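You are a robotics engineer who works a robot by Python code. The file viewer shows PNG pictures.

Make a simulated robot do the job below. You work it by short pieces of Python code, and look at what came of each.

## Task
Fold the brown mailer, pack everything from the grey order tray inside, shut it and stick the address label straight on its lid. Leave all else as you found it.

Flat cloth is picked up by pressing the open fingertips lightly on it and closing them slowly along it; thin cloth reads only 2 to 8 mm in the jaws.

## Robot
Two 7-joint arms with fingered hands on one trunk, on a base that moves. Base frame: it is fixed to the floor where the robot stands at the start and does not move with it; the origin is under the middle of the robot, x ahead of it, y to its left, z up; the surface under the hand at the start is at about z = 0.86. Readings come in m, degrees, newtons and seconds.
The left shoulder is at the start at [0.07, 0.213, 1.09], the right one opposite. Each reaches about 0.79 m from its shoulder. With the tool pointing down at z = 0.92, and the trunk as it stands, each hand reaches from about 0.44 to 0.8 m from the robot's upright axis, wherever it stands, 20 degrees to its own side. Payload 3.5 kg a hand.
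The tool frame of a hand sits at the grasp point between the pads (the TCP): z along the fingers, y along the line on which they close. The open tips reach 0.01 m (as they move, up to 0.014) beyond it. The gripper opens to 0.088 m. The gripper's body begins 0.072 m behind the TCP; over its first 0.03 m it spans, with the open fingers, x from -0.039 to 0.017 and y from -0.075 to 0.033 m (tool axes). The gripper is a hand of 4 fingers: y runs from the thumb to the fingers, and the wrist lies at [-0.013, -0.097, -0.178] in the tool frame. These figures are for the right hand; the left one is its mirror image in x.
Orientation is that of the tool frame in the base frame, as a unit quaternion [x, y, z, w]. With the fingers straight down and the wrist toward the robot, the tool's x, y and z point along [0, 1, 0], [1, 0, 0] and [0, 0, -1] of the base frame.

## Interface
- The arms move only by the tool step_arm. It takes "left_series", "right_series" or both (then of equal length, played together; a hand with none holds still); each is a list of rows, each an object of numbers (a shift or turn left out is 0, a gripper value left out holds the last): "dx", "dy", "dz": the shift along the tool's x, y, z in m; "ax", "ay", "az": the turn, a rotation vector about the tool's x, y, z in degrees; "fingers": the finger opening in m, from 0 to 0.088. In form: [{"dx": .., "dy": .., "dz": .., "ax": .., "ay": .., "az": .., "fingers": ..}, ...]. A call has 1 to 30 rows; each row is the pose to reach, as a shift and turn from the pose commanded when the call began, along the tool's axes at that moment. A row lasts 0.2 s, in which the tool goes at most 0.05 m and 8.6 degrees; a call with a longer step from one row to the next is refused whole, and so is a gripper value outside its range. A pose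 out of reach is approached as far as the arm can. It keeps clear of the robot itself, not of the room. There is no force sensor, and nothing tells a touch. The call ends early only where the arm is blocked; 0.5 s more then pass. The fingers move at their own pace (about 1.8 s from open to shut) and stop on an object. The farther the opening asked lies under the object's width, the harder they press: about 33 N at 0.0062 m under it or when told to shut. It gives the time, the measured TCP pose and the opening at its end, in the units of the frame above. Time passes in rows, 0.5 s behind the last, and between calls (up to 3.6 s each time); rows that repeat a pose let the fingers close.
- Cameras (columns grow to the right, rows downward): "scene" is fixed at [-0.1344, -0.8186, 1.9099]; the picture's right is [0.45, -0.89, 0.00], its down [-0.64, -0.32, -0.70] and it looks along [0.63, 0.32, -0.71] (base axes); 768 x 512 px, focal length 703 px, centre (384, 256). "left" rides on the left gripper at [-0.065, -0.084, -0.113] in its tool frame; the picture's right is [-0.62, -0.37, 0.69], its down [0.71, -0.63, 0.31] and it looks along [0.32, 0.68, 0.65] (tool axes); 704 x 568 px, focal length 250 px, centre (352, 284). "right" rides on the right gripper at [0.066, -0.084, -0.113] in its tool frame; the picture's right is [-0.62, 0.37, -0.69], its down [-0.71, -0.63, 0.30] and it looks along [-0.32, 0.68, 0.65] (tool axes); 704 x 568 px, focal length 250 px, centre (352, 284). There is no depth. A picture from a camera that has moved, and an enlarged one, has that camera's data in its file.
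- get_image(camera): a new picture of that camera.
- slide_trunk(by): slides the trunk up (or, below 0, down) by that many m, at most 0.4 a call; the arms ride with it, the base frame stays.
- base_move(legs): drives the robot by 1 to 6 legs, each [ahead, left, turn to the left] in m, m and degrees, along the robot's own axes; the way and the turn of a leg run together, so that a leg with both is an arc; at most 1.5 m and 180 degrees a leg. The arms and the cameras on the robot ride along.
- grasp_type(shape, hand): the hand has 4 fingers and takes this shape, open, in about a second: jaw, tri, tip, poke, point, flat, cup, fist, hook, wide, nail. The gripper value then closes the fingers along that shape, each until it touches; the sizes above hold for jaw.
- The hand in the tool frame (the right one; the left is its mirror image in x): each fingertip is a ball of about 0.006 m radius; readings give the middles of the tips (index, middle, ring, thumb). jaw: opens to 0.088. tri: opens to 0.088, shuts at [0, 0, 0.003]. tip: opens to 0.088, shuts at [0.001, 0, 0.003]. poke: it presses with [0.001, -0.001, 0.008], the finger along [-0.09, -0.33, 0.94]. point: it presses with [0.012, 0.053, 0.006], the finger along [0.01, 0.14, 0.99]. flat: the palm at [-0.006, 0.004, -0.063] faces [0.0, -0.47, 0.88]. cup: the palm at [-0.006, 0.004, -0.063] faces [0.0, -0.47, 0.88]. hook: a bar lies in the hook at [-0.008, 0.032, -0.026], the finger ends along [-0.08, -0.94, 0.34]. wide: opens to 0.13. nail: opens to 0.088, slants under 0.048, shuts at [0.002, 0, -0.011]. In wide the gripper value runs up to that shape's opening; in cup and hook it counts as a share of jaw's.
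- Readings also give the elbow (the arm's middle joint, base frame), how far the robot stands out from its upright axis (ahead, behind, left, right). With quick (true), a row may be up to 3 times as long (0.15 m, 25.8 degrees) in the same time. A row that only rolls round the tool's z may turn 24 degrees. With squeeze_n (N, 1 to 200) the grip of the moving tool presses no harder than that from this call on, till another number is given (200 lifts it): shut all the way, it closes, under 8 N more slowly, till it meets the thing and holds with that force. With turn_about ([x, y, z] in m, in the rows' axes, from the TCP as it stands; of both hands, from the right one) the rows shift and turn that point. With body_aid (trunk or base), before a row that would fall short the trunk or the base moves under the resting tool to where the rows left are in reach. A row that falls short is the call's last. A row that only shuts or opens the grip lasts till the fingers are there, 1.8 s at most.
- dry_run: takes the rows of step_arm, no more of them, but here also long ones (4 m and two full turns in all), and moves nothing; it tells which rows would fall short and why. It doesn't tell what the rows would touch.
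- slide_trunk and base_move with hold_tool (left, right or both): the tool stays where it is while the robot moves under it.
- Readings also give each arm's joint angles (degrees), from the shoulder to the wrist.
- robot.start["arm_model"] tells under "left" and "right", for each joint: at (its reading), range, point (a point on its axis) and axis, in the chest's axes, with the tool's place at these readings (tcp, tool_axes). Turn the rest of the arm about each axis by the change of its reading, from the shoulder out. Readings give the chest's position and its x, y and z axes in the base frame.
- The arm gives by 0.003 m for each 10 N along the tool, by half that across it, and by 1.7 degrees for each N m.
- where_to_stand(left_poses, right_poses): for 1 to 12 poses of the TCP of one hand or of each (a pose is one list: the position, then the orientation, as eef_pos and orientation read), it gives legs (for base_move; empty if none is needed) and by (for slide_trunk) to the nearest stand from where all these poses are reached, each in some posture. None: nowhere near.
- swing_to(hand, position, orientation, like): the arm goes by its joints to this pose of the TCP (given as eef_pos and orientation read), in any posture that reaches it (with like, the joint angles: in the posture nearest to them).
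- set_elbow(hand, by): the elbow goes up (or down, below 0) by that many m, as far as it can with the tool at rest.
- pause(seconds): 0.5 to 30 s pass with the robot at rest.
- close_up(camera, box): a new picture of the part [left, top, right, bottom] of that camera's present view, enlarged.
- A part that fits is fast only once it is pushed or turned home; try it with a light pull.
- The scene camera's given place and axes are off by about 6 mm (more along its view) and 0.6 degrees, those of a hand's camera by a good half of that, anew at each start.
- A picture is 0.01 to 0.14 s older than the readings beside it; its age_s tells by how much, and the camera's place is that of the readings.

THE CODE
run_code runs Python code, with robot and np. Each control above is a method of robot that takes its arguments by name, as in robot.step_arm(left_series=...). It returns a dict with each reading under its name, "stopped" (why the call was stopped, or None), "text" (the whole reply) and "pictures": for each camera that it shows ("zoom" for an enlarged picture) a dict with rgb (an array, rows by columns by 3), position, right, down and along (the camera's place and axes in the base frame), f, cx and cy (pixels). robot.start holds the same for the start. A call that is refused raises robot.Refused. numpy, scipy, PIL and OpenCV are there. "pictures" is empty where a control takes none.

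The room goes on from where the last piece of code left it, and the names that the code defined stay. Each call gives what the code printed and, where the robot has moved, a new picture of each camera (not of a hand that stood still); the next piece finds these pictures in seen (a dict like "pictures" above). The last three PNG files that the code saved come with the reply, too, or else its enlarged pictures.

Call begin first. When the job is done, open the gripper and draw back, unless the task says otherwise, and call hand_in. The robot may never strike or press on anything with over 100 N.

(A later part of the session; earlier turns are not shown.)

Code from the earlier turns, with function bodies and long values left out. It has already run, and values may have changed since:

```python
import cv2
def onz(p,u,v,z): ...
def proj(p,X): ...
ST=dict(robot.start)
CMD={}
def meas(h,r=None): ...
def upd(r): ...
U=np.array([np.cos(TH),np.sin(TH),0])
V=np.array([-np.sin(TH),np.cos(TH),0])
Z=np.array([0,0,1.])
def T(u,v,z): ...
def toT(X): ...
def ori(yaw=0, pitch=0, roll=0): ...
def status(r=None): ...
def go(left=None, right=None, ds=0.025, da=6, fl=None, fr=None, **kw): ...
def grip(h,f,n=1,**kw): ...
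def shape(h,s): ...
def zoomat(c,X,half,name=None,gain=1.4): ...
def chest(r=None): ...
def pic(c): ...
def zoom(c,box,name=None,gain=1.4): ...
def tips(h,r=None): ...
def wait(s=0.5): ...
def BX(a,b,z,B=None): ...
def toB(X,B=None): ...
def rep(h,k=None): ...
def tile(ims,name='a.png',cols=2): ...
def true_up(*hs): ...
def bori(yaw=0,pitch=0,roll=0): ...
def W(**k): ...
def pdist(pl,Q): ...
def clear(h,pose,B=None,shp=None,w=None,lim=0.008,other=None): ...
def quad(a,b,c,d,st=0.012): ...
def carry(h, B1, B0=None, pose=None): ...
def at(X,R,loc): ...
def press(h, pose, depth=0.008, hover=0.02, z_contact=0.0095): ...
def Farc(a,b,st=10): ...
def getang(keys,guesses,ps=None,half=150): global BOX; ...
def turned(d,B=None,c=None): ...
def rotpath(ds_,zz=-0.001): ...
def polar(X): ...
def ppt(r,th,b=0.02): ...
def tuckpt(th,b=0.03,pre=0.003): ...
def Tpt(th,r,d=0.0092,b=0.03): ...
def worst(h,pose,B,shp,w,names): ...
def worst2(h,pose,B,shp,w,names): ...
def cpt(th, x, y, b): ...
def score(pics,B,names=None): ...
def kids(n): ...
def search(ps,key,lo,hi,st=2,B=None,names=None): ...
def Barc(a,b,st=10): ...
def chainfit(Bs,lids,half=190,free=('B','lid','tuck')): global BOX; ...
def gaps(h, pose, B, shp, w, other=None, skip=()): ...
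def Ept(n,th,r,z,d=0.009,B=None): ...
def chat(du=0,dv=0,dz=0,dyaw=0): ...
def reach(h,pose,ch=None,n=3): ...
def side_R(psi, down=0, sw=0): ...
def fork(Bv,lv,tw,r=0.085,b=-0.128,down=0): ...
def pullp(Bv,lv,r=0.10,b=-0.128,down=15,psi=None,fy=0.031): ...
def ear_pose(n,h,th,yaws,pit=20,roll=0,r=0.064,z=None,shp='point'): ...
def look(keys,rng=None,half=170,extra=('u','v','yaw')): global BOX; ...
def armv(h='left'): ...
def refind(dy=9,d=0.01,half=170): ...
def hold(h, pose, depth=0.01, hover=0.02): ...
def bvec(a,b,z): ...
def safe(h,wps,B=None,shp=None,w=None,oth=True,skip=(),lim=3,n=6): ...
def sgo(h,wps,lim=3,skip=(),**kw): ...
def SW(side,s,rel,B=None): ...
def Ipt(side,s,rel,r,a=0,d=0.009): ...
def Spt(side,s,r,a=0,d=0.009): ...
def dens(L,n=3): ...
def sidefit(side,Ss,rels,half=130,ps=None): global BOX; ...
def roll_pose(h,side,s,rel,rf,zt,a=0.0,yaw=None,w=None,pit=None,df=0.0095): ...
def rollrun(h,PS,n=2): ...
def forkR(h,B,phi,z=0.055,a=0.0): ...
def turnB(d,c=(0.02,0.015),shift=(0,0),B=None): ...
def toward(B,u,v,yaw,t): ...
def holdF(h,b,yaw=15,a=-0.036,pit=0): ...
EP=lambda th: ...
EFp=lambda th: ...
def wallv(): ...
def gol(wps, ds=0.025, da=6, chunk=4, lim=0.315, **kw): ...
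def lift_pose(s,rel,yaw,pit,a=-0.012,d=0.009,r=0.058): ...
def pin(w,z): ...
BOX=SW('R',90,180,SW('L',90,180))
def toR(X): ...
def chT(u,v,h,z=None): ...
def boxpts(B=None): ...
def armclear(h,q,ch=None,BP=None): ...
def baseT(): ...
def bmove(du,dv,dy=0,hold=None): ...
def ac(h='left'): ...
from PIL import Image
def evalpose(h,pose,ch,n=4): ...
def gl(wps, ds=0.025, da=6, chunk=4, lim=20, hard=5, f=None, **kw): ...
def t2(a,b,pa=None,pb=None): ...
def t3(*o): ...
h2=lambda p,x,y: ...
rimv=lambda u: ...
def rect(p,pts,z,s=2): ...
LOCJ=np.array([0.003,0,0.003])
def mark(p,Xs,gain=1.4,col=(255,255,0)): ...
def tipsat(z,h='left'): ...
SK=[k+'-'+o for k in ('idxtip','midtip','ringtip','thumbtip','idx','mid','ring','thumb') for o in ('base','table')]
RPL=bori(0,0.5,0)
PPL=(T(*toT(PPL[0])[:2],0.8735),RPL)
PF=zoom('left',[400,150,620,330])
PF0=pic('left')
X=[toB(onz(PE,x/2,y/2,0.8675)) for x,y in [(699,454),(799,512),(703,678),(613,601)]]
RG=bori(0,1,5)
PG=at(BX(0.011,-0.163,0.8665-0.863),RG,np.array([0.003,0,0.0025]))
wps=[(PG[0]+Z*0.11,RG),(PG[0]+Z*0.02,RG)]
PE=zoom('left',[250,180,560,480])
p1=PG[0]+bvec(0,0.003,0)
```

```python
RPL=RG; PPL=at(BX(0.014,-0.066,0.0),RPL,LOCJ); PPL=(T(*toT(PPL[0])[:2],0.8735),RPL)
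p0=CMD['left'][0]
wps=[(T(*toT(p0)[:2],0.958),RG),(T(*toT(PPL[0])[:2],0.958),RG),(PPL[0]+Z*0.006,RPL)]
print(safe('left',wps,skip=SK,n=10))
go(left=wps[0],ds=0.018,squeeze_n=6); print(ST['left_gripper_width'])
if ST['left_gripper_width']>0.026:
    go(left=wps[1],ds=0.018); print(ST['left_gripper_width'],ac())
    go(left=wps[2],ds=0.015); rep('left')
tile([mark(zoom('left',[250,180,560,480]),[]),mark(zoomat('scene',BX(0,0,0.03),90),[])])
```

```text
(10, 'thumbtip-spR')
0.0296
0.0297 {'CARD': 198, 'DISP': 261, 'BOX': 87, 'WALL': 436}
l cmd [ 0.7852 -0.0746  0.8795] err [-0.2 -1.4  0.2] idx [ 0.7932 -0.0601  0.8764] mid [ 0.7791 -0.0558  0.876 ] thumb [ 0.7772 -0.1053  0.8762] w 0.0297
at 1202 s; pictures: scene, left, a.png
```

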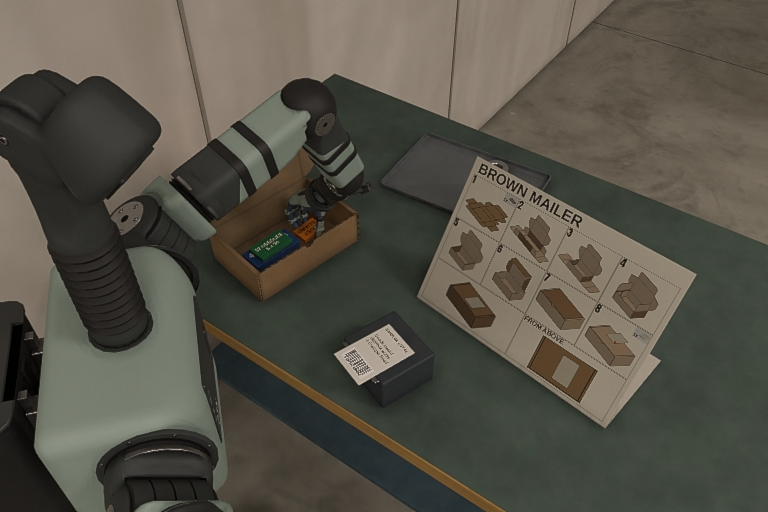

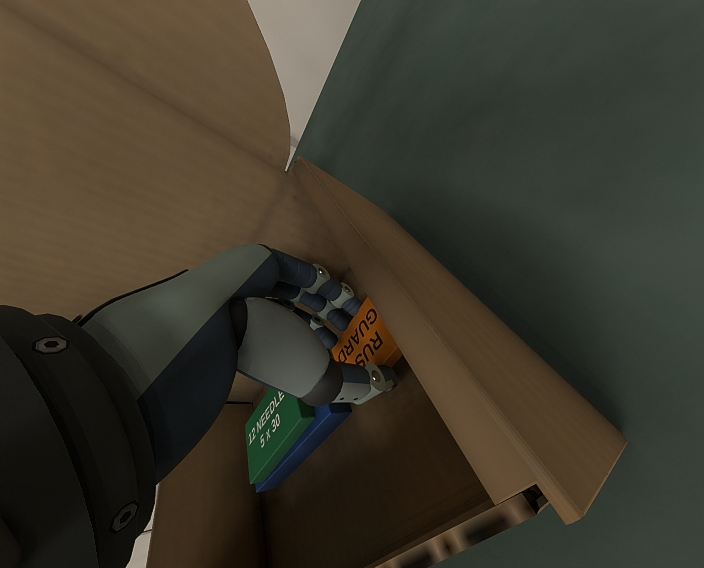

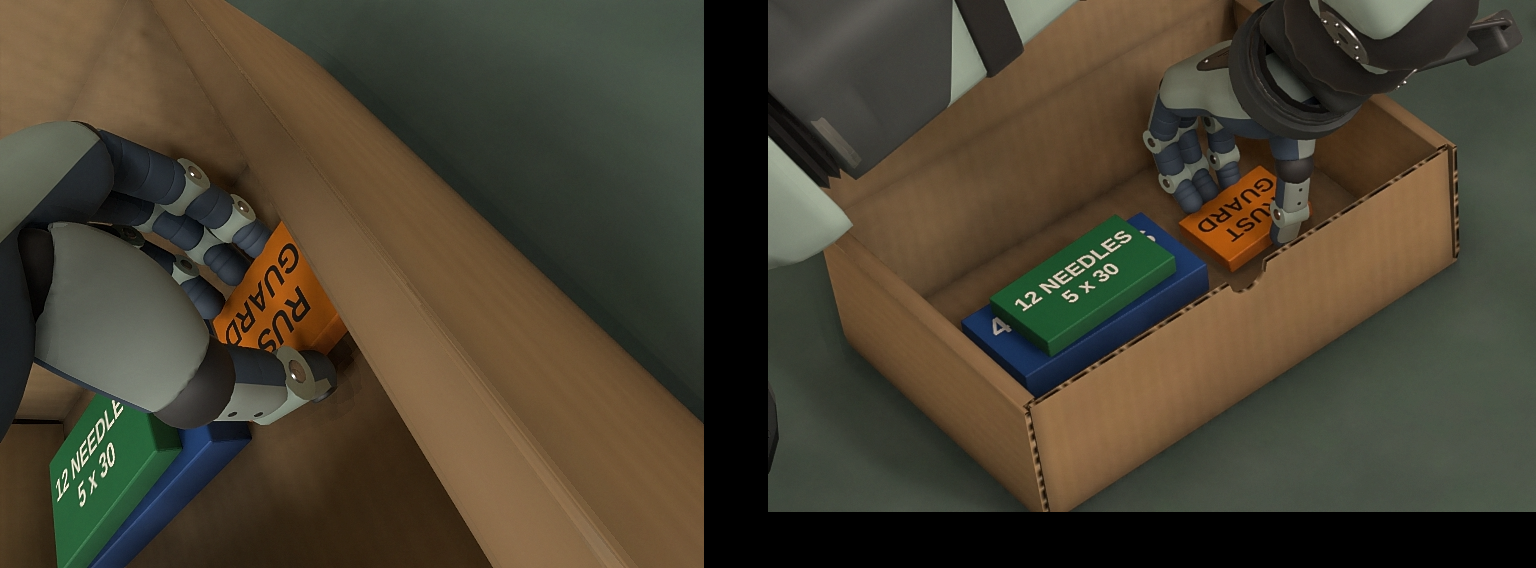

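```python
go(left=(PPL[0]+Z*0.0005,RPL),ds=0.005); rep('left')
grip('left',0.052); wait(1); rep('left')
wps=[(PPL[0]+Z*0.03-bvec(0.002,0,0),RPL),(PPL[0]+Z*0.11-bvec(0.02,0,0),RPL),(T(0.81,-0.18,1.0),ori(10,0,0))]
print(safe('left',wps,skip=SK,n=10))
print(gl(wps[0],ds=0.008)); print(gl(wps[1:],ds=0.02)); print(safe('left',(CMD['left'][0]+U*0.23,None),n=12))
z=zoomat('scene',BX(0,0,0.03),110,'b.png')
bmove(0.228,0.004); print(ac(),ac('right'))
print(gl((T(1.19,-0.25,0.92),ori(0,0,0)),ds=0.02)); true_up('left')
PR1=zoom('left',[380,150,600,330])
print(gl((T(1.19,-0.30,0.93),ori(-70,0,0)),ds=0.02)); true_up('left')
PR2=zoom('left',[310,260,490,410]); status()
tile([mark(PR1,[]),mark(PR2,[])])
```

```text
l cmd [ 0.7852 -0.0746  0.874 ] err [ 0.2 -0.5  1.4] idx [ 0.7935 -0.0592  0.8721] mid [ 0.7795 -0.0549  0.8718] thumb [ 0.7791 -0.1055  0.8719] w 0.0297
l cmd [ 0.7852 -0.0746  0.874 ] err [-0.  -1.3  1.4] idx [ 0.796  -0.0457  0.8724] mid [ 0.7818 -0.0421  0.8726] thumb [ 0.7785 -0.108   0.8717] w 0.0532
(15, 'mid-B')
{'CARD': 176, 'DISP': 222, 'BOX': 98, 'WALL': 436}
{'CARD': 196, 'DISP': 260, 'BOX': 101, 'WALL': 436}
(30, '')
base None [0.401, -0.28, -39.9]
{'CARD': 176, 'DISP': 231, 'BOX': 94, 'WALL': 431} {'CARD': 430, 'DISP': 229, 'BOX': 384, 'WALL': 706}
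{'CARD': 142, 'DISP': 231, 'BOX': 94, 'WALL': 431}
{'CARD': 166, 'DISP': 232, 'BOX': 67, 'WALL': 432}
L T [ 1.1905 -0.2998  0.9274] err [ 0.5  0.1 -2.7] deg 0.6 w 0.0529 q [82.4, 41.3, 30.2, 14.8, -20.6, -57.6, -57.3] elb [ 0.88 -0.17  1.17]
R T [ 0.3364 -0.8737  0.9913] err [0.2 0.1 0. ] deg 0.0 w 0.0575 q [152.9, 36.2, -64.6, 114.7, -48.0, -9.0, -65.7] elb [ 0.28 -0.71  1.42]
at 1228 s; pictures: scene, right, left, b.png, a.png
```

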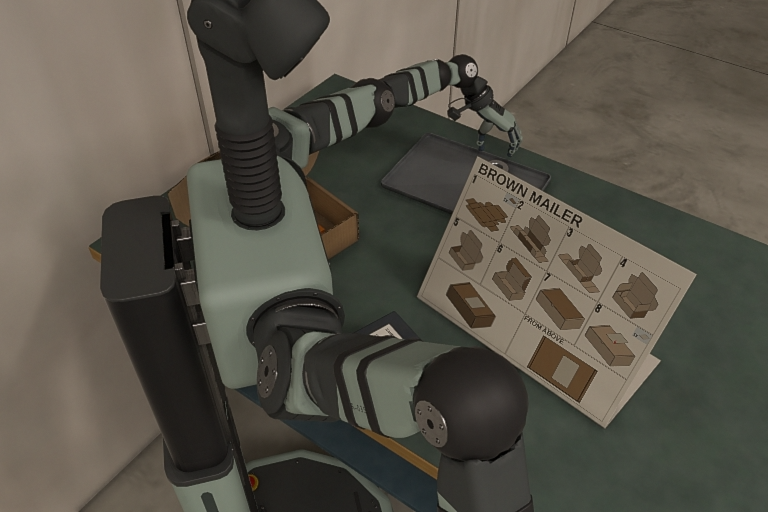

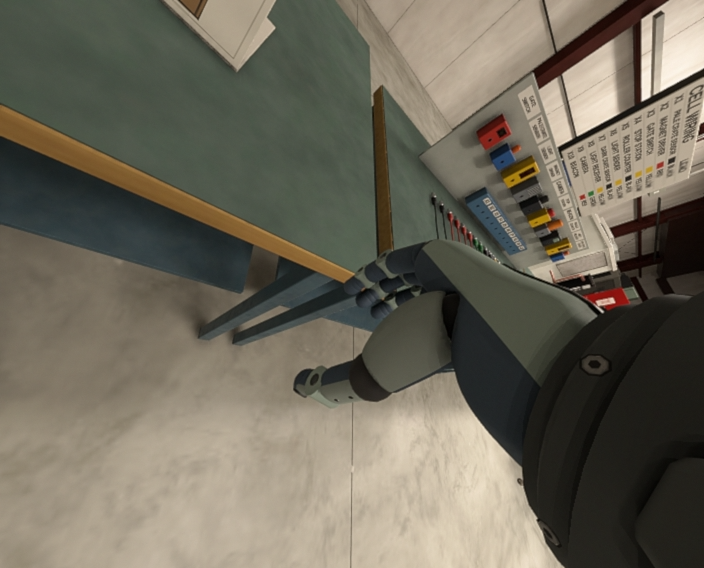

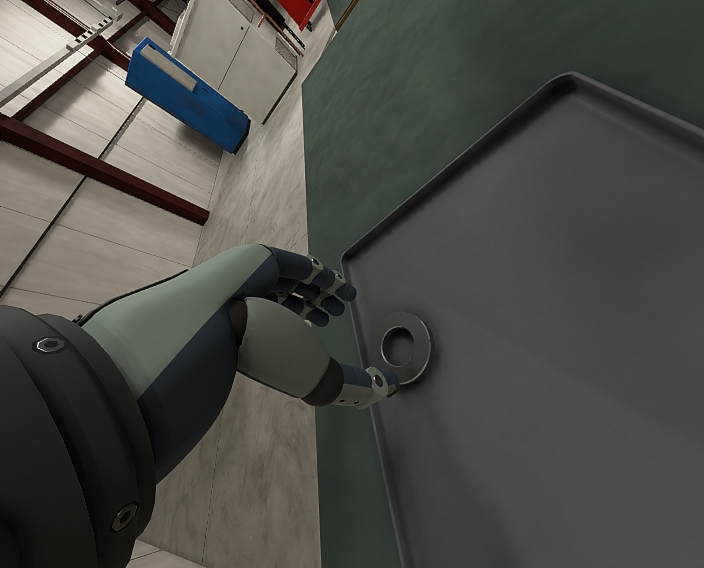

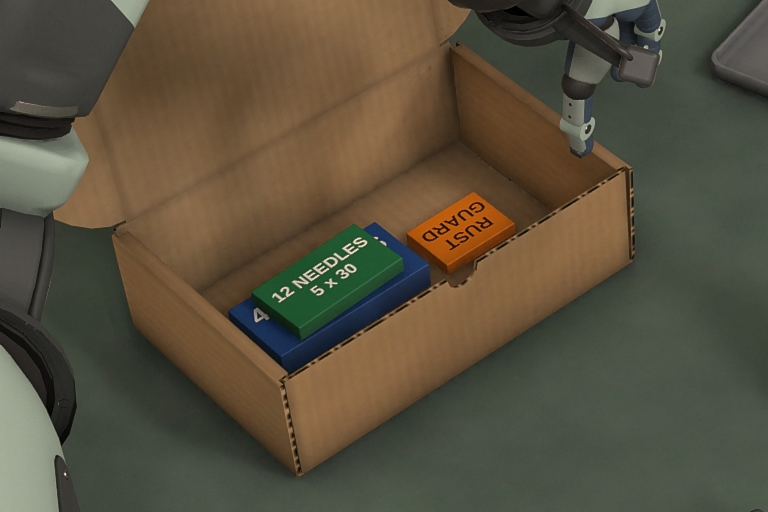

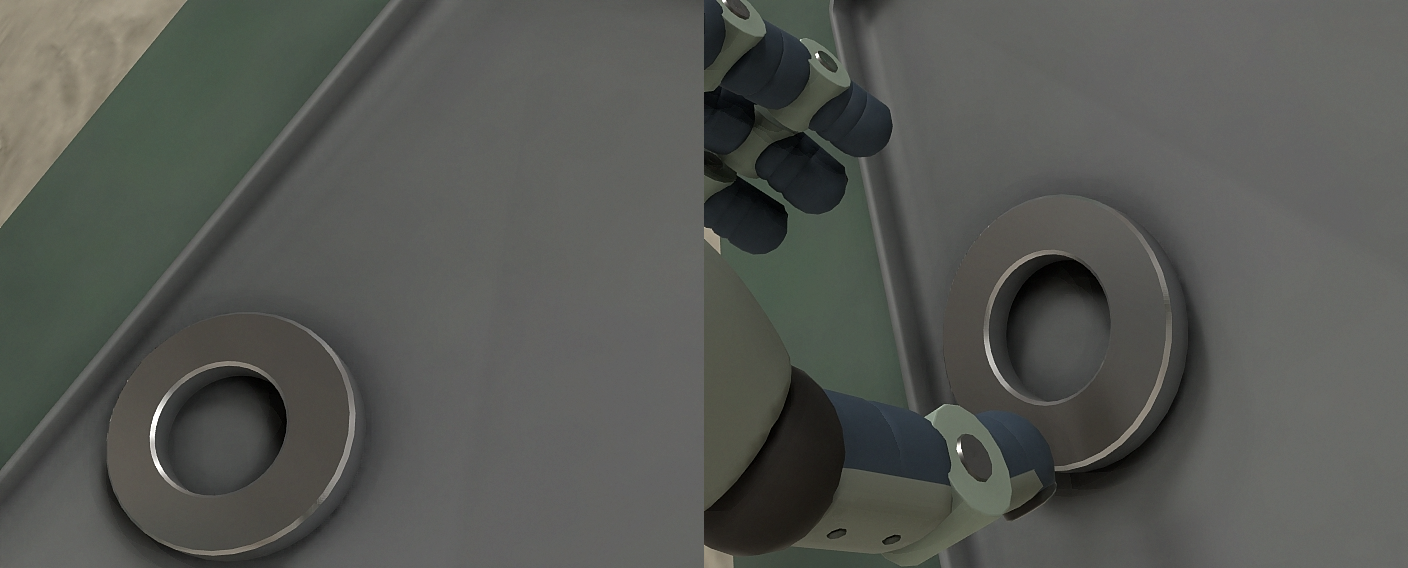

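```python
def circ(p,pts,z):
    X=np.array([toT(onz(p,x,y,z))[:2] for x,y in pts]); A=np.c_[2*X,np.ones(len(X))]; s=np.linalg.lstsq(A,(X**2).sum(1),rcond=None)[0]
    r=np.sqrt(s[2]+s[0]**2+s[1]**2); return s[:2].round(4),round(2*r,4)
o1=[(107,450),(130,378),(180,330),(245,312),(310,332),(350,400),(340,470),(285,530),(215,553),(140,520)]
i1=[(150,437),(175,382),(230,361),(275,380),(287,425),(260,475),(210,496),(165,475)]
o2=[(240,330),(270,245),(350,194),(420,215),(466,310),(440,415),(375,468)]
i2=[(280,335),(300,275),(350,250),(395,272),(408,325),(385,382),(340,405),(295,382)]
for z in (0.864,0.867,0.870):
    print(z,circ(PR1,o1,z),circ(PR1,i1,z),'|',circ(PR2,o2,z),circ(PR2,i2,z))
# thickness: top edge point and the foot under it
top=onz(PR2,467,320,0.867)
for dz in (0.004,0.005,0.006,0.007,0.008): print(dz,proj(PR2,top-Z*dz).round())
print('rim',[toT(onz(PR1,x,y,0.87)).round(4) for x,y in [(20,455),(200,235)]])
```

```text
0.864 (array([ 1.2017, -0.3035]), np.float64(0.0572)) (array([ 1.2023, -0.3034]), np.float64(0.0326)) | (array([ 1.2016, -0.3036]), np.float64(0.0579)) (array([ 1.2022, -0.3039]), np.float64(0.033))
0.867 (array([ 1.1999, -0.3038]), np.float64(0.0561)) (array([ 1.2005, -0.3037]), np.float64(0.032)) | (array([ 1.1998, -0.3025]), np.float64(0.0569)) (array([ 1.2003, -0.3028]), np.float64(0.0324))
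0.87 (array([ 1.1981, -0.3041]), np.float64(0.0551)) (array([ 1.1987, -0.304 ]), np.float64(0.0314)) | (array([ 1.198 , -0.3015]), np.float64(0.0559)) (array([ 1.1985, -0.3018]), np.float64(0.0319))
0.004 [477. 323.]
0.005 [479. 324.]
0.006 [482. 325.]
0.007 [484. 326.]
0.008 [487. 326.]
rim [array([ 1.2334, -0.2623,  0.87  ]), array([ 1.2398, -0.3335,  0.87  ])]
at 1228 s; pictures: none, as the robot has not moved
```

```python
print(gl((T(1.185,-0.30,0.92),ori(-10,0,0)),ds=0.02)); shape('left','poke'); wait(0.5); print(np.round(ST['left_fingertips'],4))
upd(robot.set_elbow(hand='left',by=0.04))
RK=ori(-10,15,0); LK=np.array(ST['left_fingertips'][0])
PK0=at(T(1.1995,-0.303,0.8715),RK,LK)
print(gl((PK0[0]+Z*0.018,RK),ds=0.012)); true_up('left'); rep('left')
PE=zoom('left',[290,240,470,390]); Image.fromarray(mark(PE,tipsat(0.867)[:1])).save('a.png')
```

```text
{'CARD': 131, 'DISP': 229, 'BOX': 93, 'WALL': 432}
[[-0.0021 -0.0008  0.0017]
 [ 0.0073 -0.0026 -0.0389]
 [ 0.0211 -0.006  -0.0457]
 [-0.006  -0.002  -0.0335]]
{'CARD': 121, 'DISP': 229, 'BOX': 93, 'WALL': 432}
l cmd [ 1.2023 -0.3005  0.8922] err [ 1.2 -1.   0.6] idx [ 1.201  -0.3039  0.8919] mid [ 1.1923 -0.292   0.9297] thumb [ 1.1907 -0.304   0.9248] w 0.0
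at 1238 s; pictures: scene, left, a.png
```

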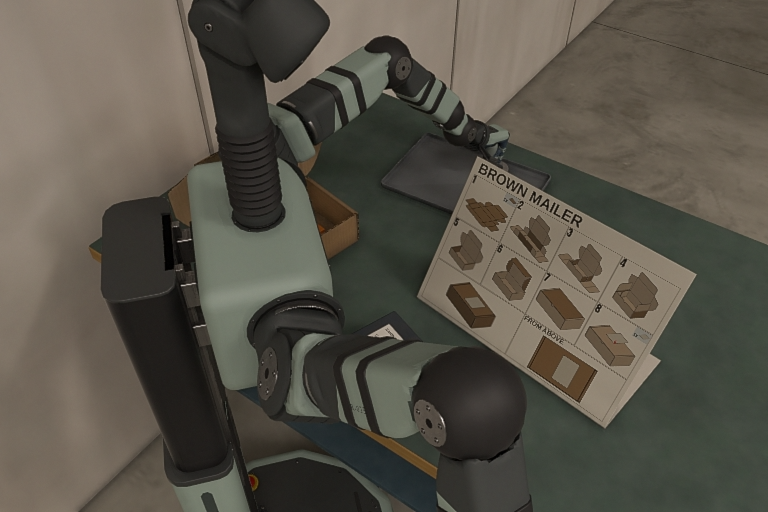

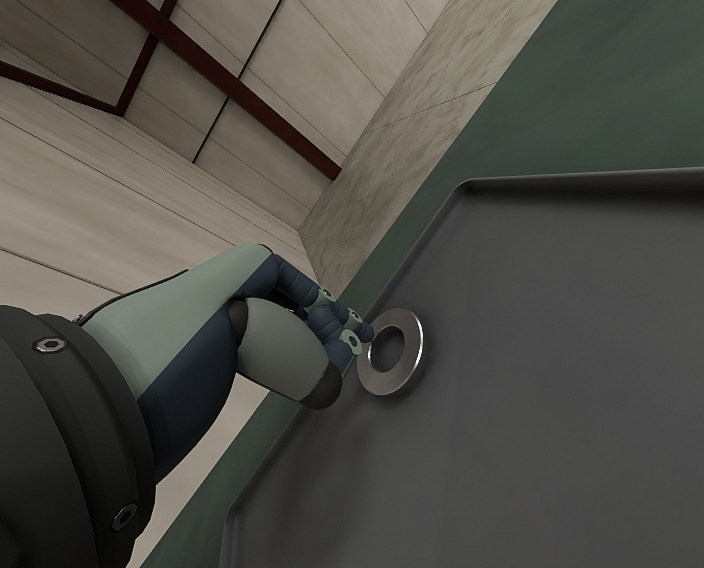

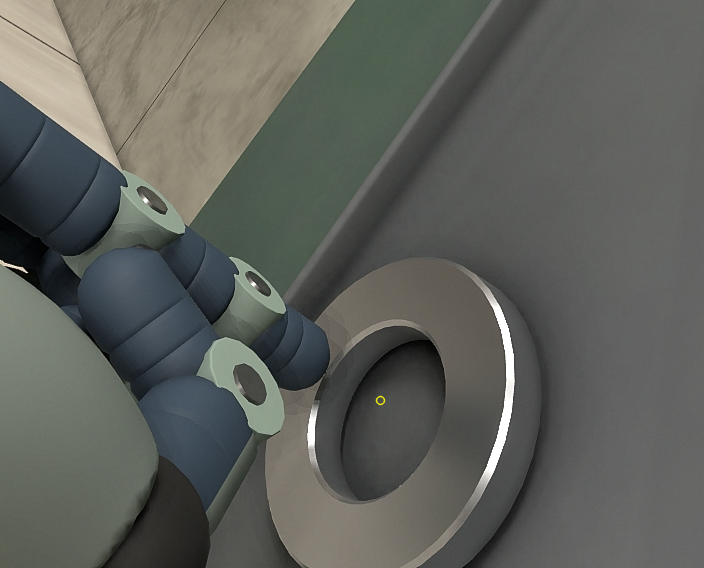

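```python
P1=at(T(1.1995,-0.303,0.8695),RK,LK)
go(left=P1,ds=0.005); wait(); rep('left')
P2=at(T(1.085,-0.225,0.8700),RK,LK)
print(gl(P2,ds=0.008,chunk=6)); wait(); rep('left')
d=(P1[0]-P2[0]); d/=np.linalg.norm(d)
go(left=(P2[0]+d*0.006,RK),ds=0.005); go(left=(P2[0]+d*0.006+Z*0.05,RK),ds=0.012)
shape('left','tri'); grip('left',0.07); wait(1); print(np.round(ST['left_fingertips'],4))
PE=zoom('left',[290,240,510,420]); Image.fromarray(mark(PE,[])).resize((1408,1136),Image.BICUBIC).save('a.png')
```

```text
l cmd [ 1.2023 -0.3005  0.8722] err [ 1.5 -1.8  0.1] idx [ 1.2013 -0.3046  0.8714] mid [ 1.1927 -0.2928  0.9092] thumb [ 1.191  -0.3049  0.9043] w 0.0
{'CARD': 131, 'DISP': 229, 'BOX': 93, 'WALL': 431}
l cmd [ 1.0878 -0.2225  0.8727] err [ 1.4 -0.1  0.5] idx [ 1.0873 -0.2242  0.8701] mid [ 1.078  -0.2131  0.9101] thumb [ 1.0764 -0.2251  0.9052] w 0.0
[[-0.0074  0.0407  0.0046]
 [ 0.0073  0.0408  0.003 ]
 [ 0.0212 -0.0059 -0.0464]
 [ 0.0003 -0.042   0.0018]]
at 1251 s; pictures: scene, left, a.png
```

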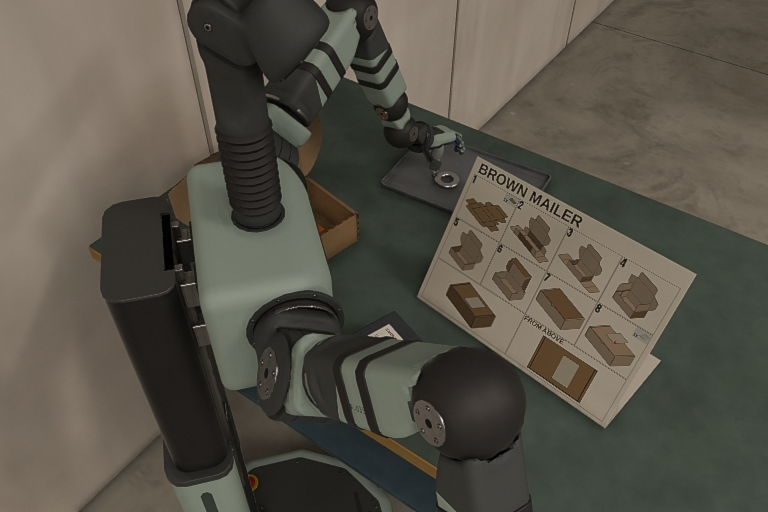

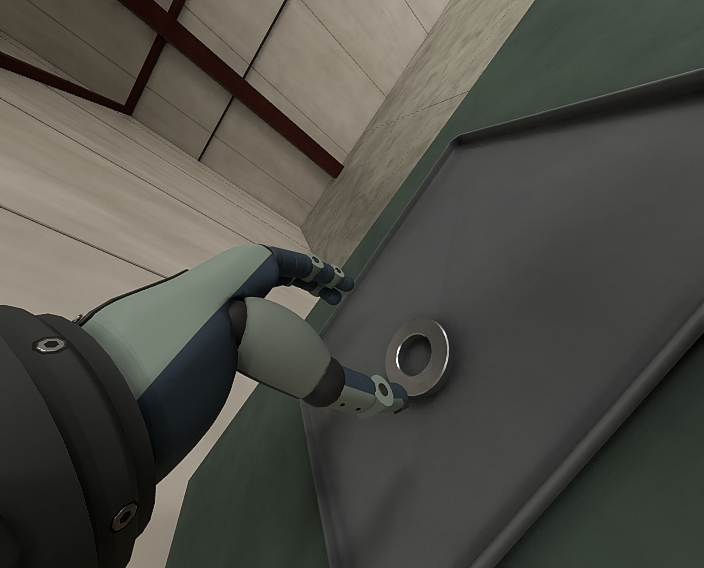

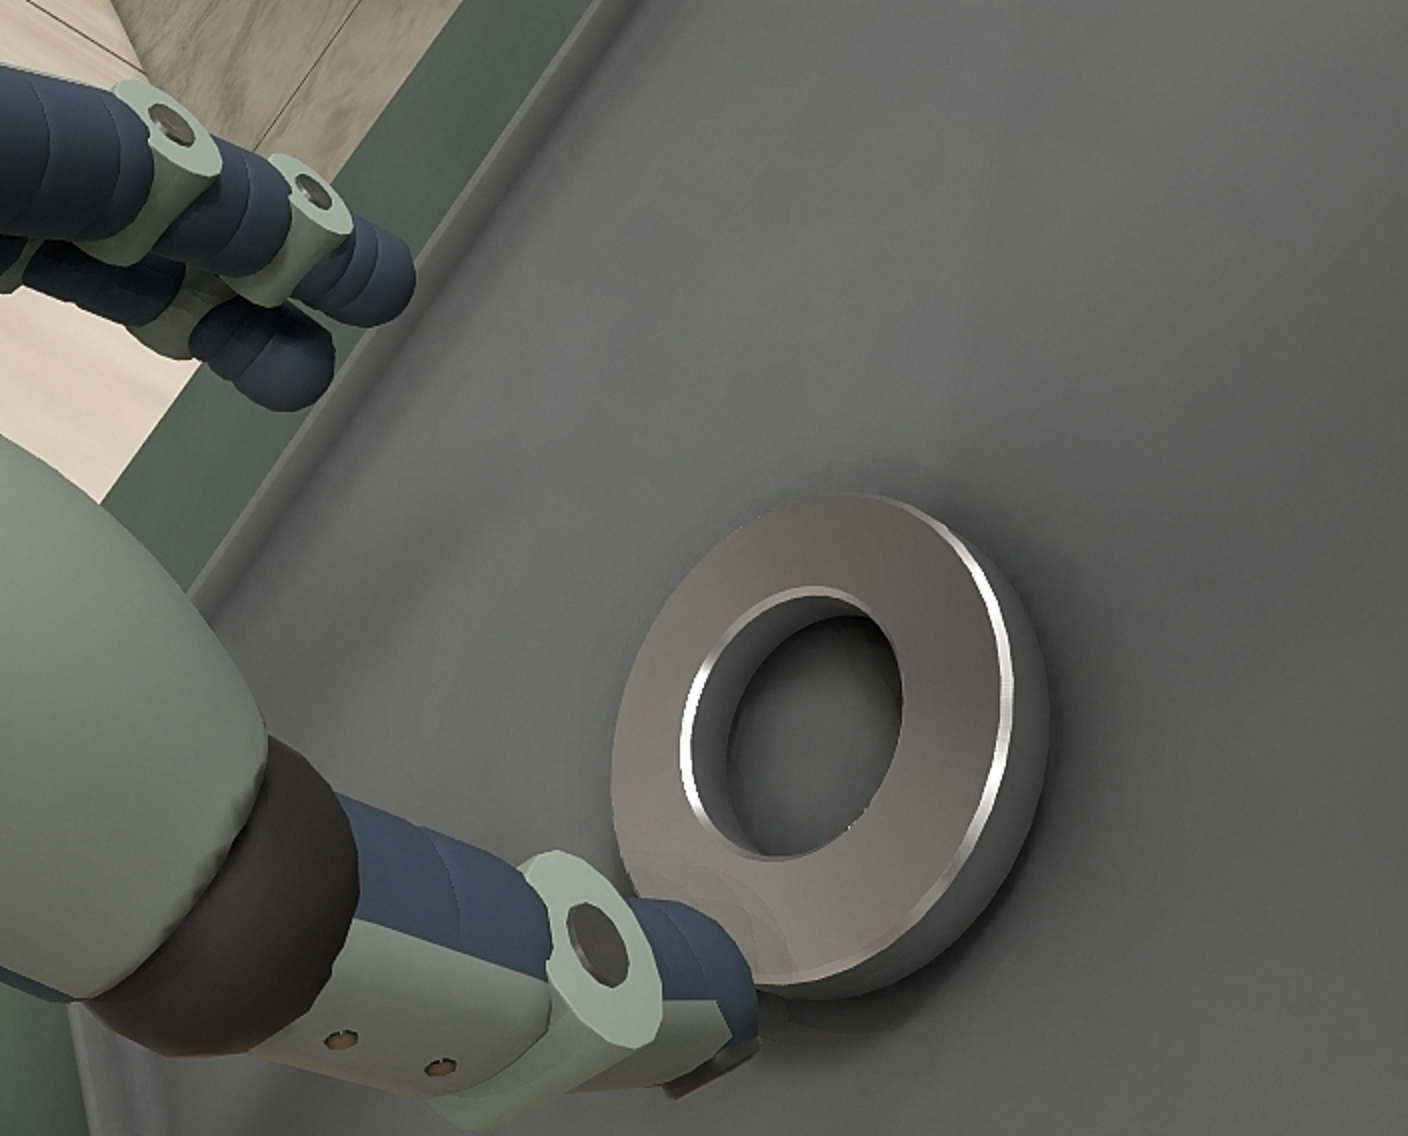

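```python
oo=[(x/2,y/2) for x,y in [(611,780),(640,655),(740,530),(850,493),(960,545),(1012,690),(970,860),(880,955),(780,985)]]
cr,dd=circ(PE,oo,0.868); print(cr,dd)
top=onz(PE,1012/2,690/2,0.868)
for dz in (0.005,0.006,0.007,0.008): print(dz,proj(PE,top-Z*dz).round()*2)
grip('left',0.052); wait(1); tp=np.array(ST['left_fingertips']); print(tp.round(4))
grip('left',0.072); wait(1)
ro=np.degrees(np.arctan2(tp[1,2]-tp[0,2],tp[1,0]-tp[0,0])); f=(tp[0]+tp[1])/2; pit=np.degrees(np.arctan2(f[2]-tp[3,2],f[1]-tp[3,1])); print(ro,pit)
LT=(f+tp[3])/2
RG=ori(25,pit,ro*0.7); PG=at(T(cr[0],cr[1],0.869),RG,LT)
print(gl((PG[0]+Z*0.02,RG),ds=0.012)); true_up('left'); rep('left')
PE=zoom('left',[290,240,510,420]); Image.fromarray(mark(PE,tipsat(0.868))).save('a.png')
```

```text
[ 1.0944 -0.2305] 0.0558
0.005 [1040.  706.]
0.006 [1046.  710.]
0.007 [1052.  714.]
0.008 [1058.  716.]
[[-0.0065  0.032   0.0036]
 [ 0.0077  0.0325  0.0031]
 [ 0.0217 -0.0065 -0.0457]
 [-0.0011 -0.0319  0.0039]]
-2.016623874623098 -0.4912222389106427
{'CARD': 84, 'DISP': 232, 'BOX': 94, 'WALL': 432}
l cmd [ 1.0941 -0.2303  0.8926] err [ 1.6 -0.6  0.3] idx [ 1.1356 -0.2196  0.8885] mid [ 1.1308 -0.2059  0.8885] thumb [ 1.0573 -0.2493  0.8907] w 0.0726
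at 1258 s; pictures: scene, left, a.png
```

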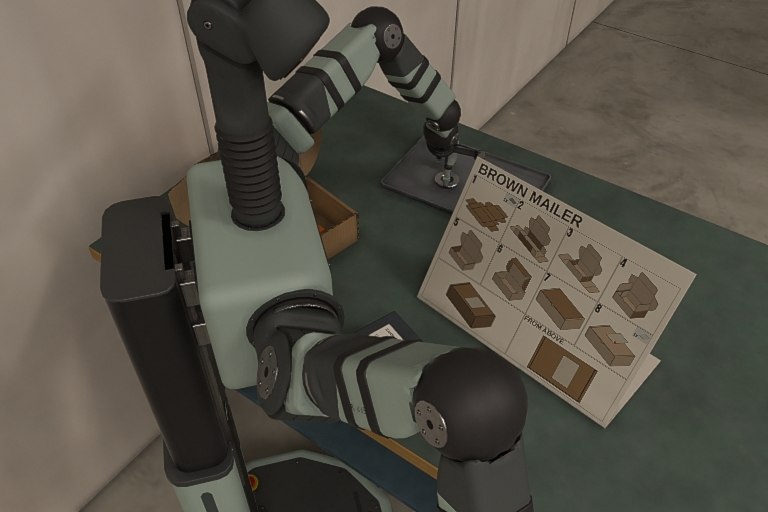

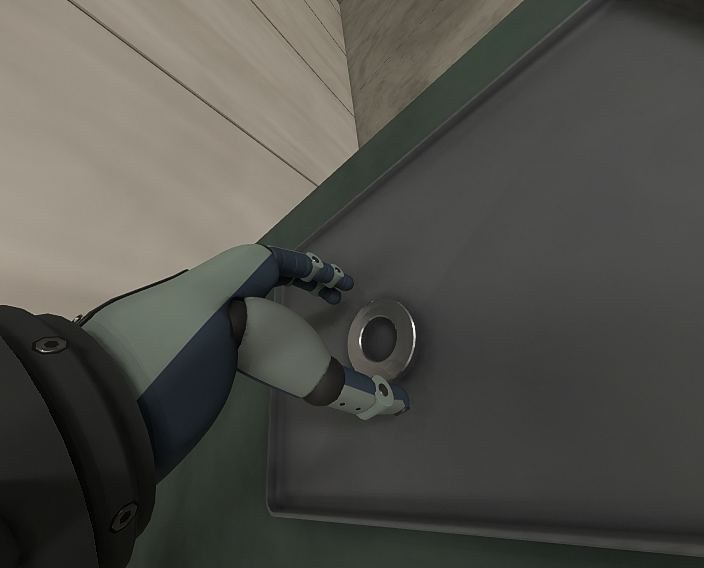

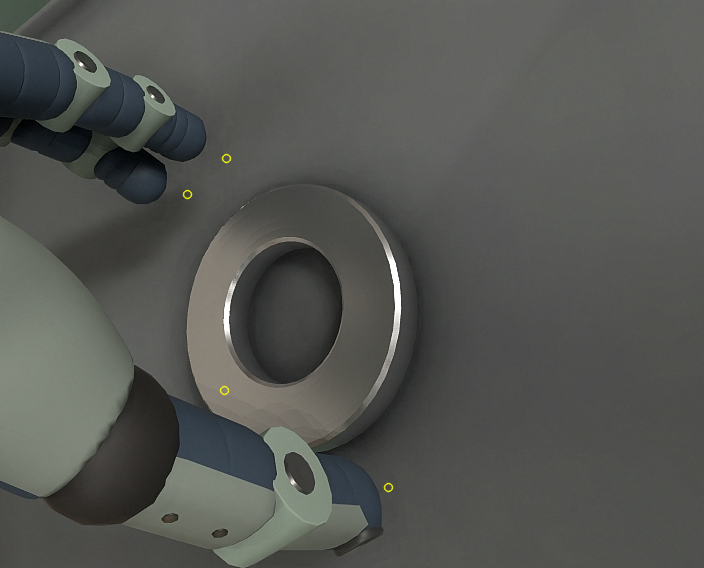

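```python
p1=PG[0]-U*0.0015
for dz in (0.002,-0.001,-0.0025):
    go(left=(p1+Z*dz,RG),ds=0.005); wait(); rep('left')
grip('left',0.0,squeeze_n=10); wait(1); rep('left')
za=zoom('left',[290,240,510,420])
go(left=(CMD['left'][0]+Z*0.012,RG),ds=0.004); wait(); rep('left'); zb=zoom('left',[290,240,510,420])
wait(10); rep('left'); zc=zoom('left',[290,240,510,420])
tile([mark(z,[]) for z in (za,zb,zc)]+[mark(zoomat('scene',T(1.09,-0.23,0.88),45),[])])
```

```text
l cmd [ 1.0926 -0.2303  0.8746] err [-0.2 -2.1  1.1] idx [ 1.1323 -0.2212  0.8713] mid [ 1.1275 -0.2074  0.8713] thumb [ 1.054  -0.2508  0.8735] w 0.0726
l cmd [ 1.0926 -0.2303  0.8716] err [-0.9 -3.8  3.1] idx [ 1.1316 -0.2229  0.8706] mid [ 1.1262 -0.2078  0.8712] thumb [ 1.0532 -0.2525  0.8722] w 0.0726
l cmd [ 1.0926 -0.2303  0.8701] err [-1.  -3.7  4.4] idx [ 1.1316 -0.2227  0.8706] mid [ 1.1274 -0.2103  0.8718] thumb [ 1.0533 -0.2524  0.8718] w 0.0723
l cmd [ 1.0926 -0.2303  0.8701] err [ 1.6 -1.8  2.9] idx [ 1.1266 -0.2248  0.8691] mid [ 1.1209 -0.2113  0.87  ] thumb [ 1.0678 -0.2448  0.8699] w 0.0506
l cmd [ 1.0926 -0.2303  0.8821] err [-1.4 -1.6 -1.6] idx [ 1.1096 -0.2301  0.8777] mid [ 1.1043 -0.2174  0.8771] thumb [ 1.0775 -0.2384  0.8791] w 0.0229
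l cmd [ 1.0926 -0.2303  0.8821] err [-1.4 -1.6 -1.7] idx [ 1.0953 -0.2376  0.8779] mid [ 1.0892 -0.2242  0.8771] thumb [ 1.0889 -0.2333  0.8779] w 0.0
at 1277 s; pictures: scene, left, a.png
```

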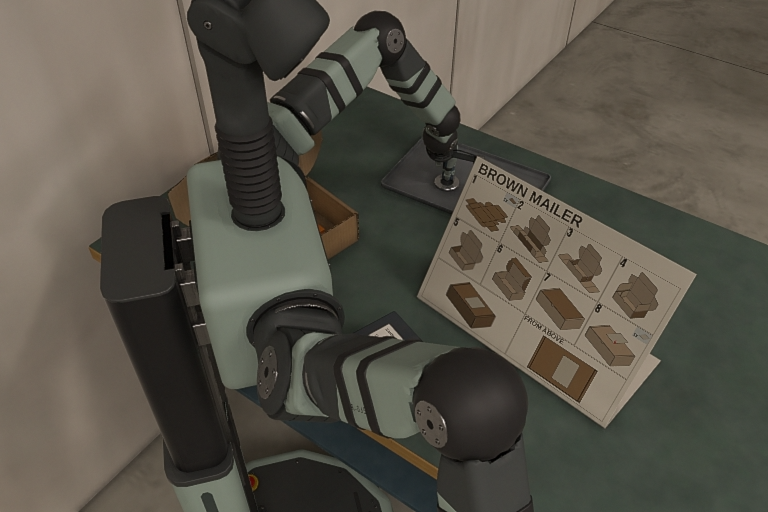

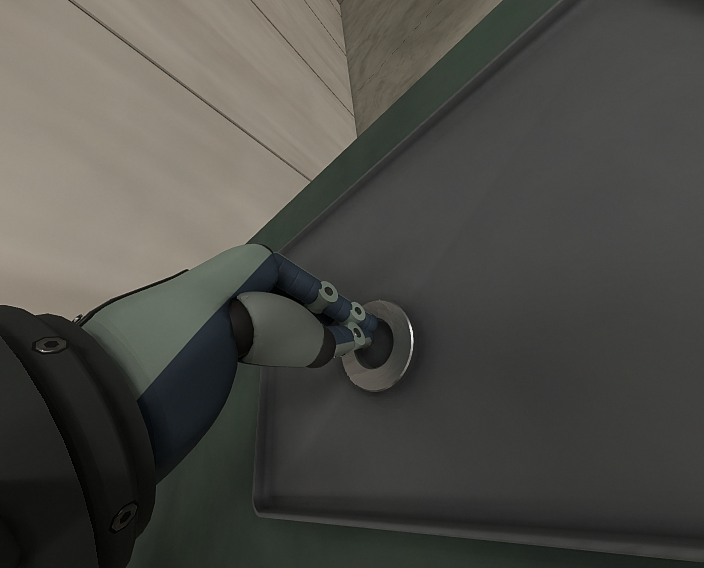

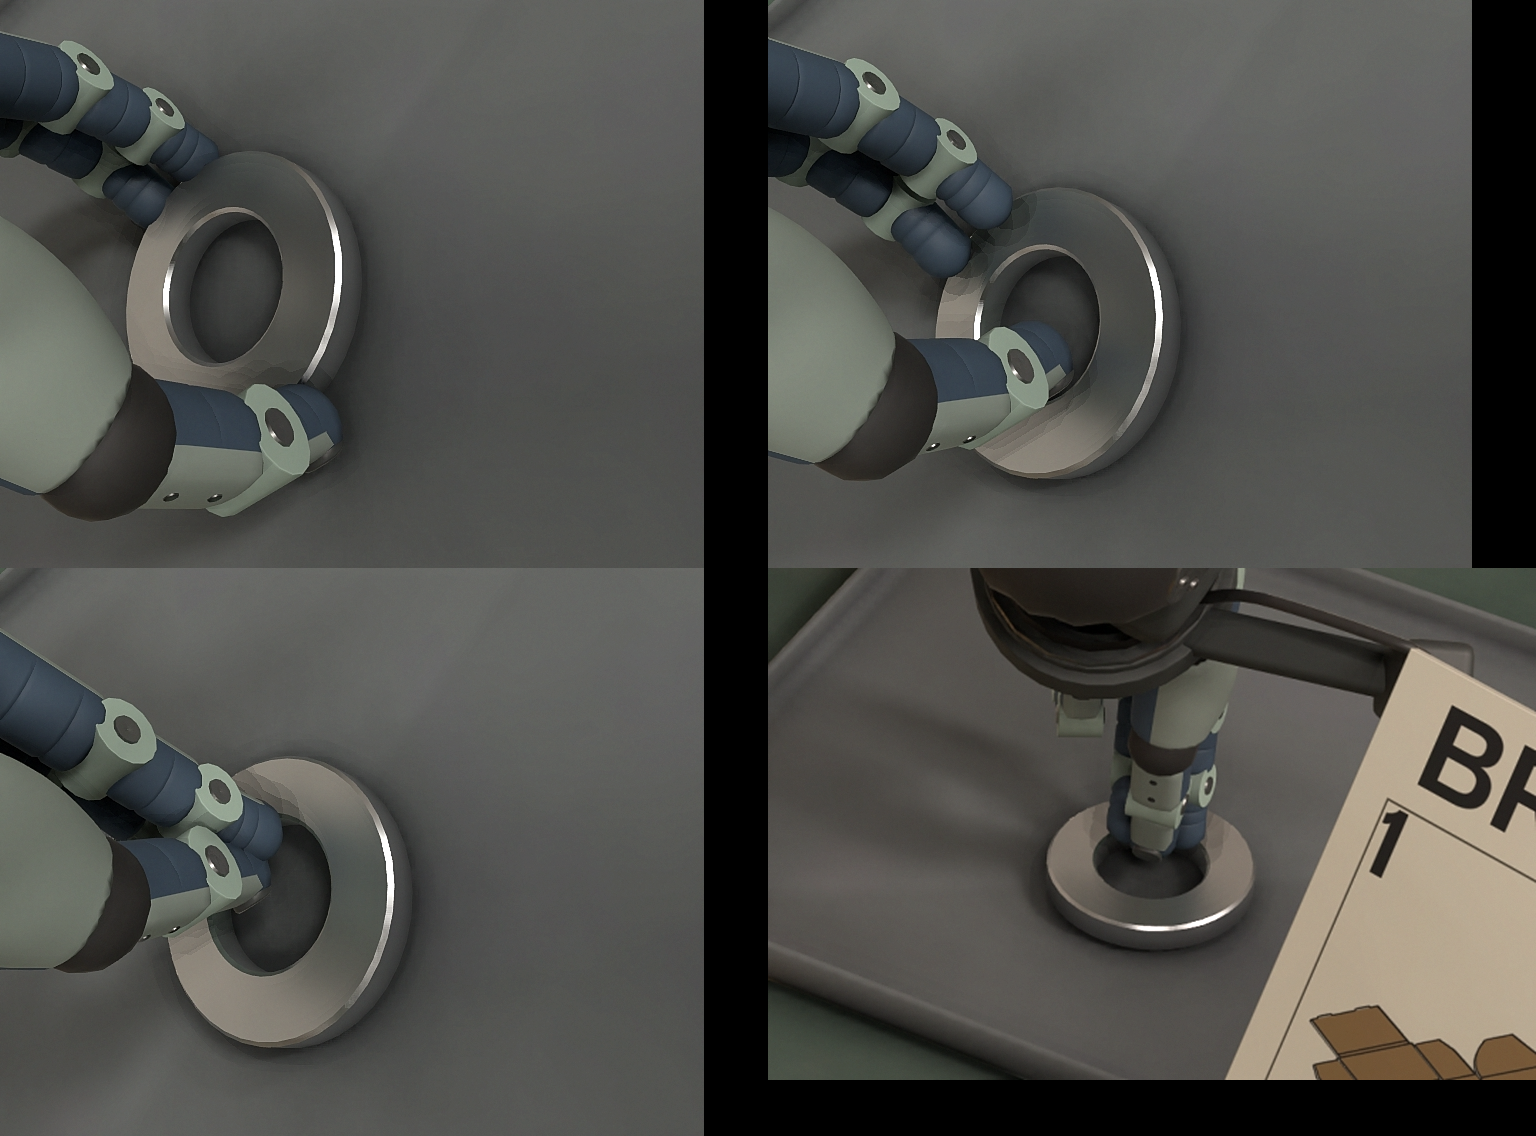

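```python
go(left=(CMD['left'][0]+Z*0.04,ori(-60,0,0)),ds=0.012,da=6); shape('left','nail'); zs=[]
for w in (0.064,0.052,0.044,0.022):
    grip('left',w); wait(1); print(w,ST['left_gripper_width'],np.array(ST['left_fingertips'])[[0,3]].round(4).tolist())
    zs.append(mark(zoomat('scene',meas('left')[0]+Z*0.01,42),[]))
tile(zs); print(ac())
```

```text
0.064 0.0635 [[-0.0002, 0.0378, -0.0007], [0.0002, -0.0392, -0.0015]]
0.052 0.0513 [[-0.0002, 0.0321, -0.0074], [-0.0008, -0.0332, -0.0091]]
0.044 0.0447 [[-0.0001, 0.0284, -0.0106], [0.0002, -0.0295, -0.0106]]
0.022 0.0227 [[-0.0019, 0.0168, -0.01], [-0.001, -0.0192, -0.0123]]
{'CARD': 241, 'DISP': 232, 'BOX': 95, 'WALL': 405}
at 1293 s; pictures: scene, left, a.png
```

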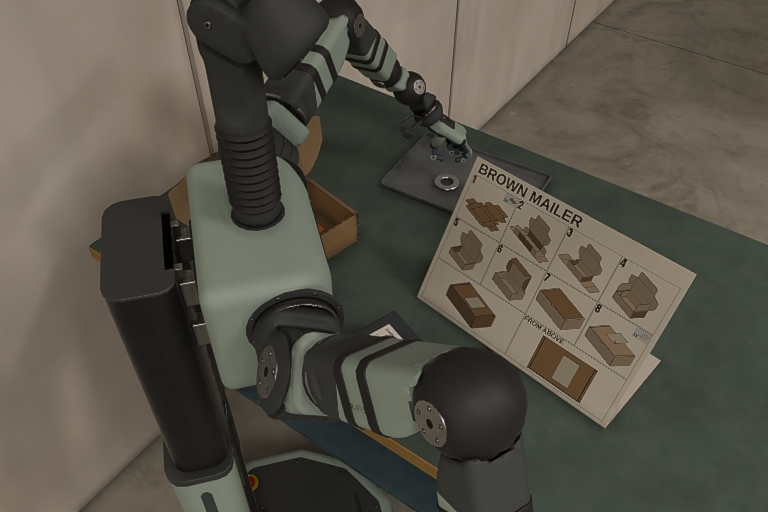

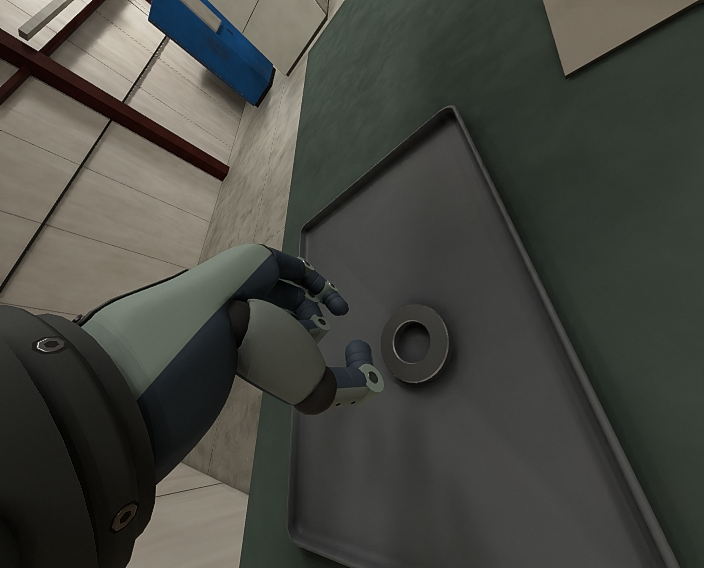

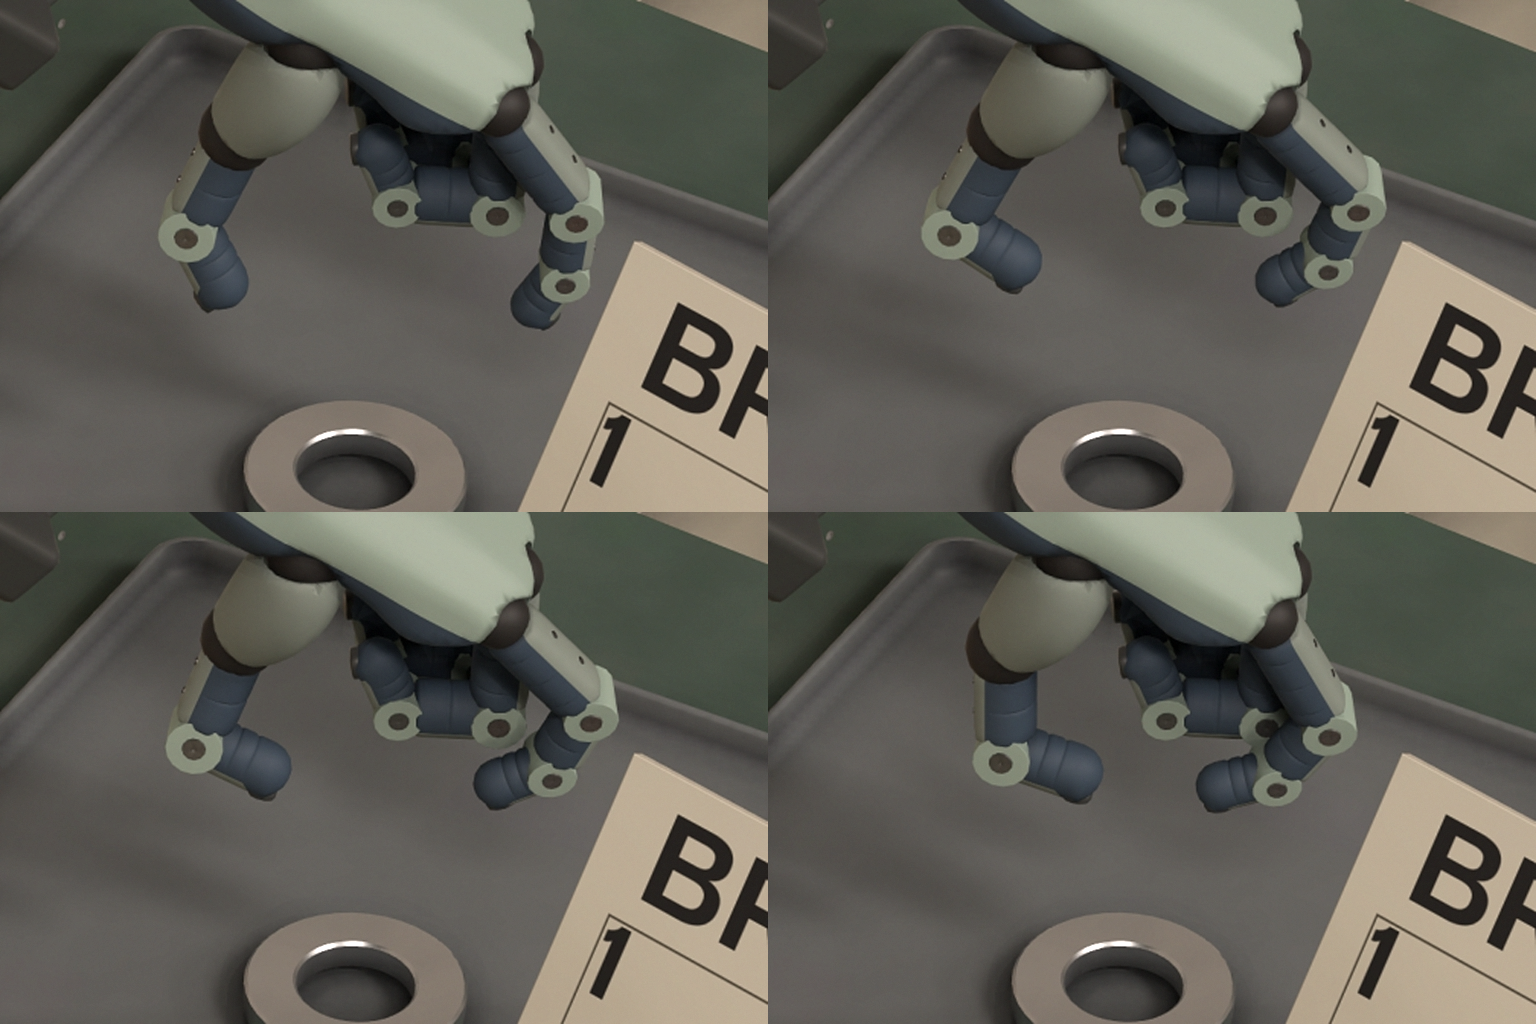

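```python
grip('left',0.061); wait(1); tp=np.array(ST['left_fingertips'])[[0,3]]; print(tp.round(4))
PE=zoom('left',[320,260,500,410])
def findring(p,z=0.868,c0=None,r=0.028):
    # brightness-edge fit of the outer top edge and the hole's edge
    g=cv2.GaussianBlur(p['rgb'].astype(np.float32),(0,0),1.2); gm=np.sqrt((cv2.Sobel(g,cv2.CV_32F,1,0)**2+cv2.Sobel(g,cv2.CV_32F,0,1)**2).sum(2)); gm=np.minimum(gm,60)
    t=np.linspace(0,2*np.pi,72,endpoint=False); best=[]
    from scipy.ndimage import map_coordinates
    for du in np.arange(-0.012,0.0121,0.0004):
        for dv in np.arange(-0.012,0.0121,0.0004):
            s=0
            for rr in (r,0.016):
                X=np.outer(c0[0]+du+rr*np.cos(t),U)+np.outer(c0[1]+dv+rr*np.sin(t),V)+Z*z; q=proj(p,X)
                s+=map_coordinates(gm,[q[:,1],q[:,0]],order=1).mean()
            best.append((s,c0[0]+du,c0[1]+dv))
    s,u,v=max(best); return np.array([u,v])
cr=findring(PE,c0=(1.094,-0.231)); print(cr)
RG=ori(-45,0,0); LN=tp.mean(0)
PG=at(T(cr[0],cr[1],0.871),RG,LN)
go(left=(PG[0]+Z*0.014,RG),ds=0.012); true_up('left'); rep('left')
PE=zoom('left',[290,240,510,420]); cr=findring(PE,c0=cr); print(cr, (tips('left')[0]+tips('left')[3])/2)
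tile([mark(PE,[T(t[0],t[1],0.868) for t in tips('left')[[0,3]]]+[T(cr[0],cr[1],0.868)]),mark(zoomat('scene',T(cr[0],cr[1],0.88),42),[])])
```

```text
[[-0.0001  0.0362 -0.0028]
 [ 0.0003 -0.0368 -0.0041]]
[ 1.0872 -0.2354]
l cmd [ 1.0873 -0.2357  0.8816] err [ 1.4 -3.9 -0.2] idx [ 1.1143 -0.2653  0.884 ] mid [ 1.0919 -0.2324  0.9211] thumb [ 1.063  -0.2133  0.8857] w 0.061
[ 1.0876 -0.2358] [ 1.0887 -0.2393  0.8849]
at 1298 s; pictures: scene, left, a.png
```

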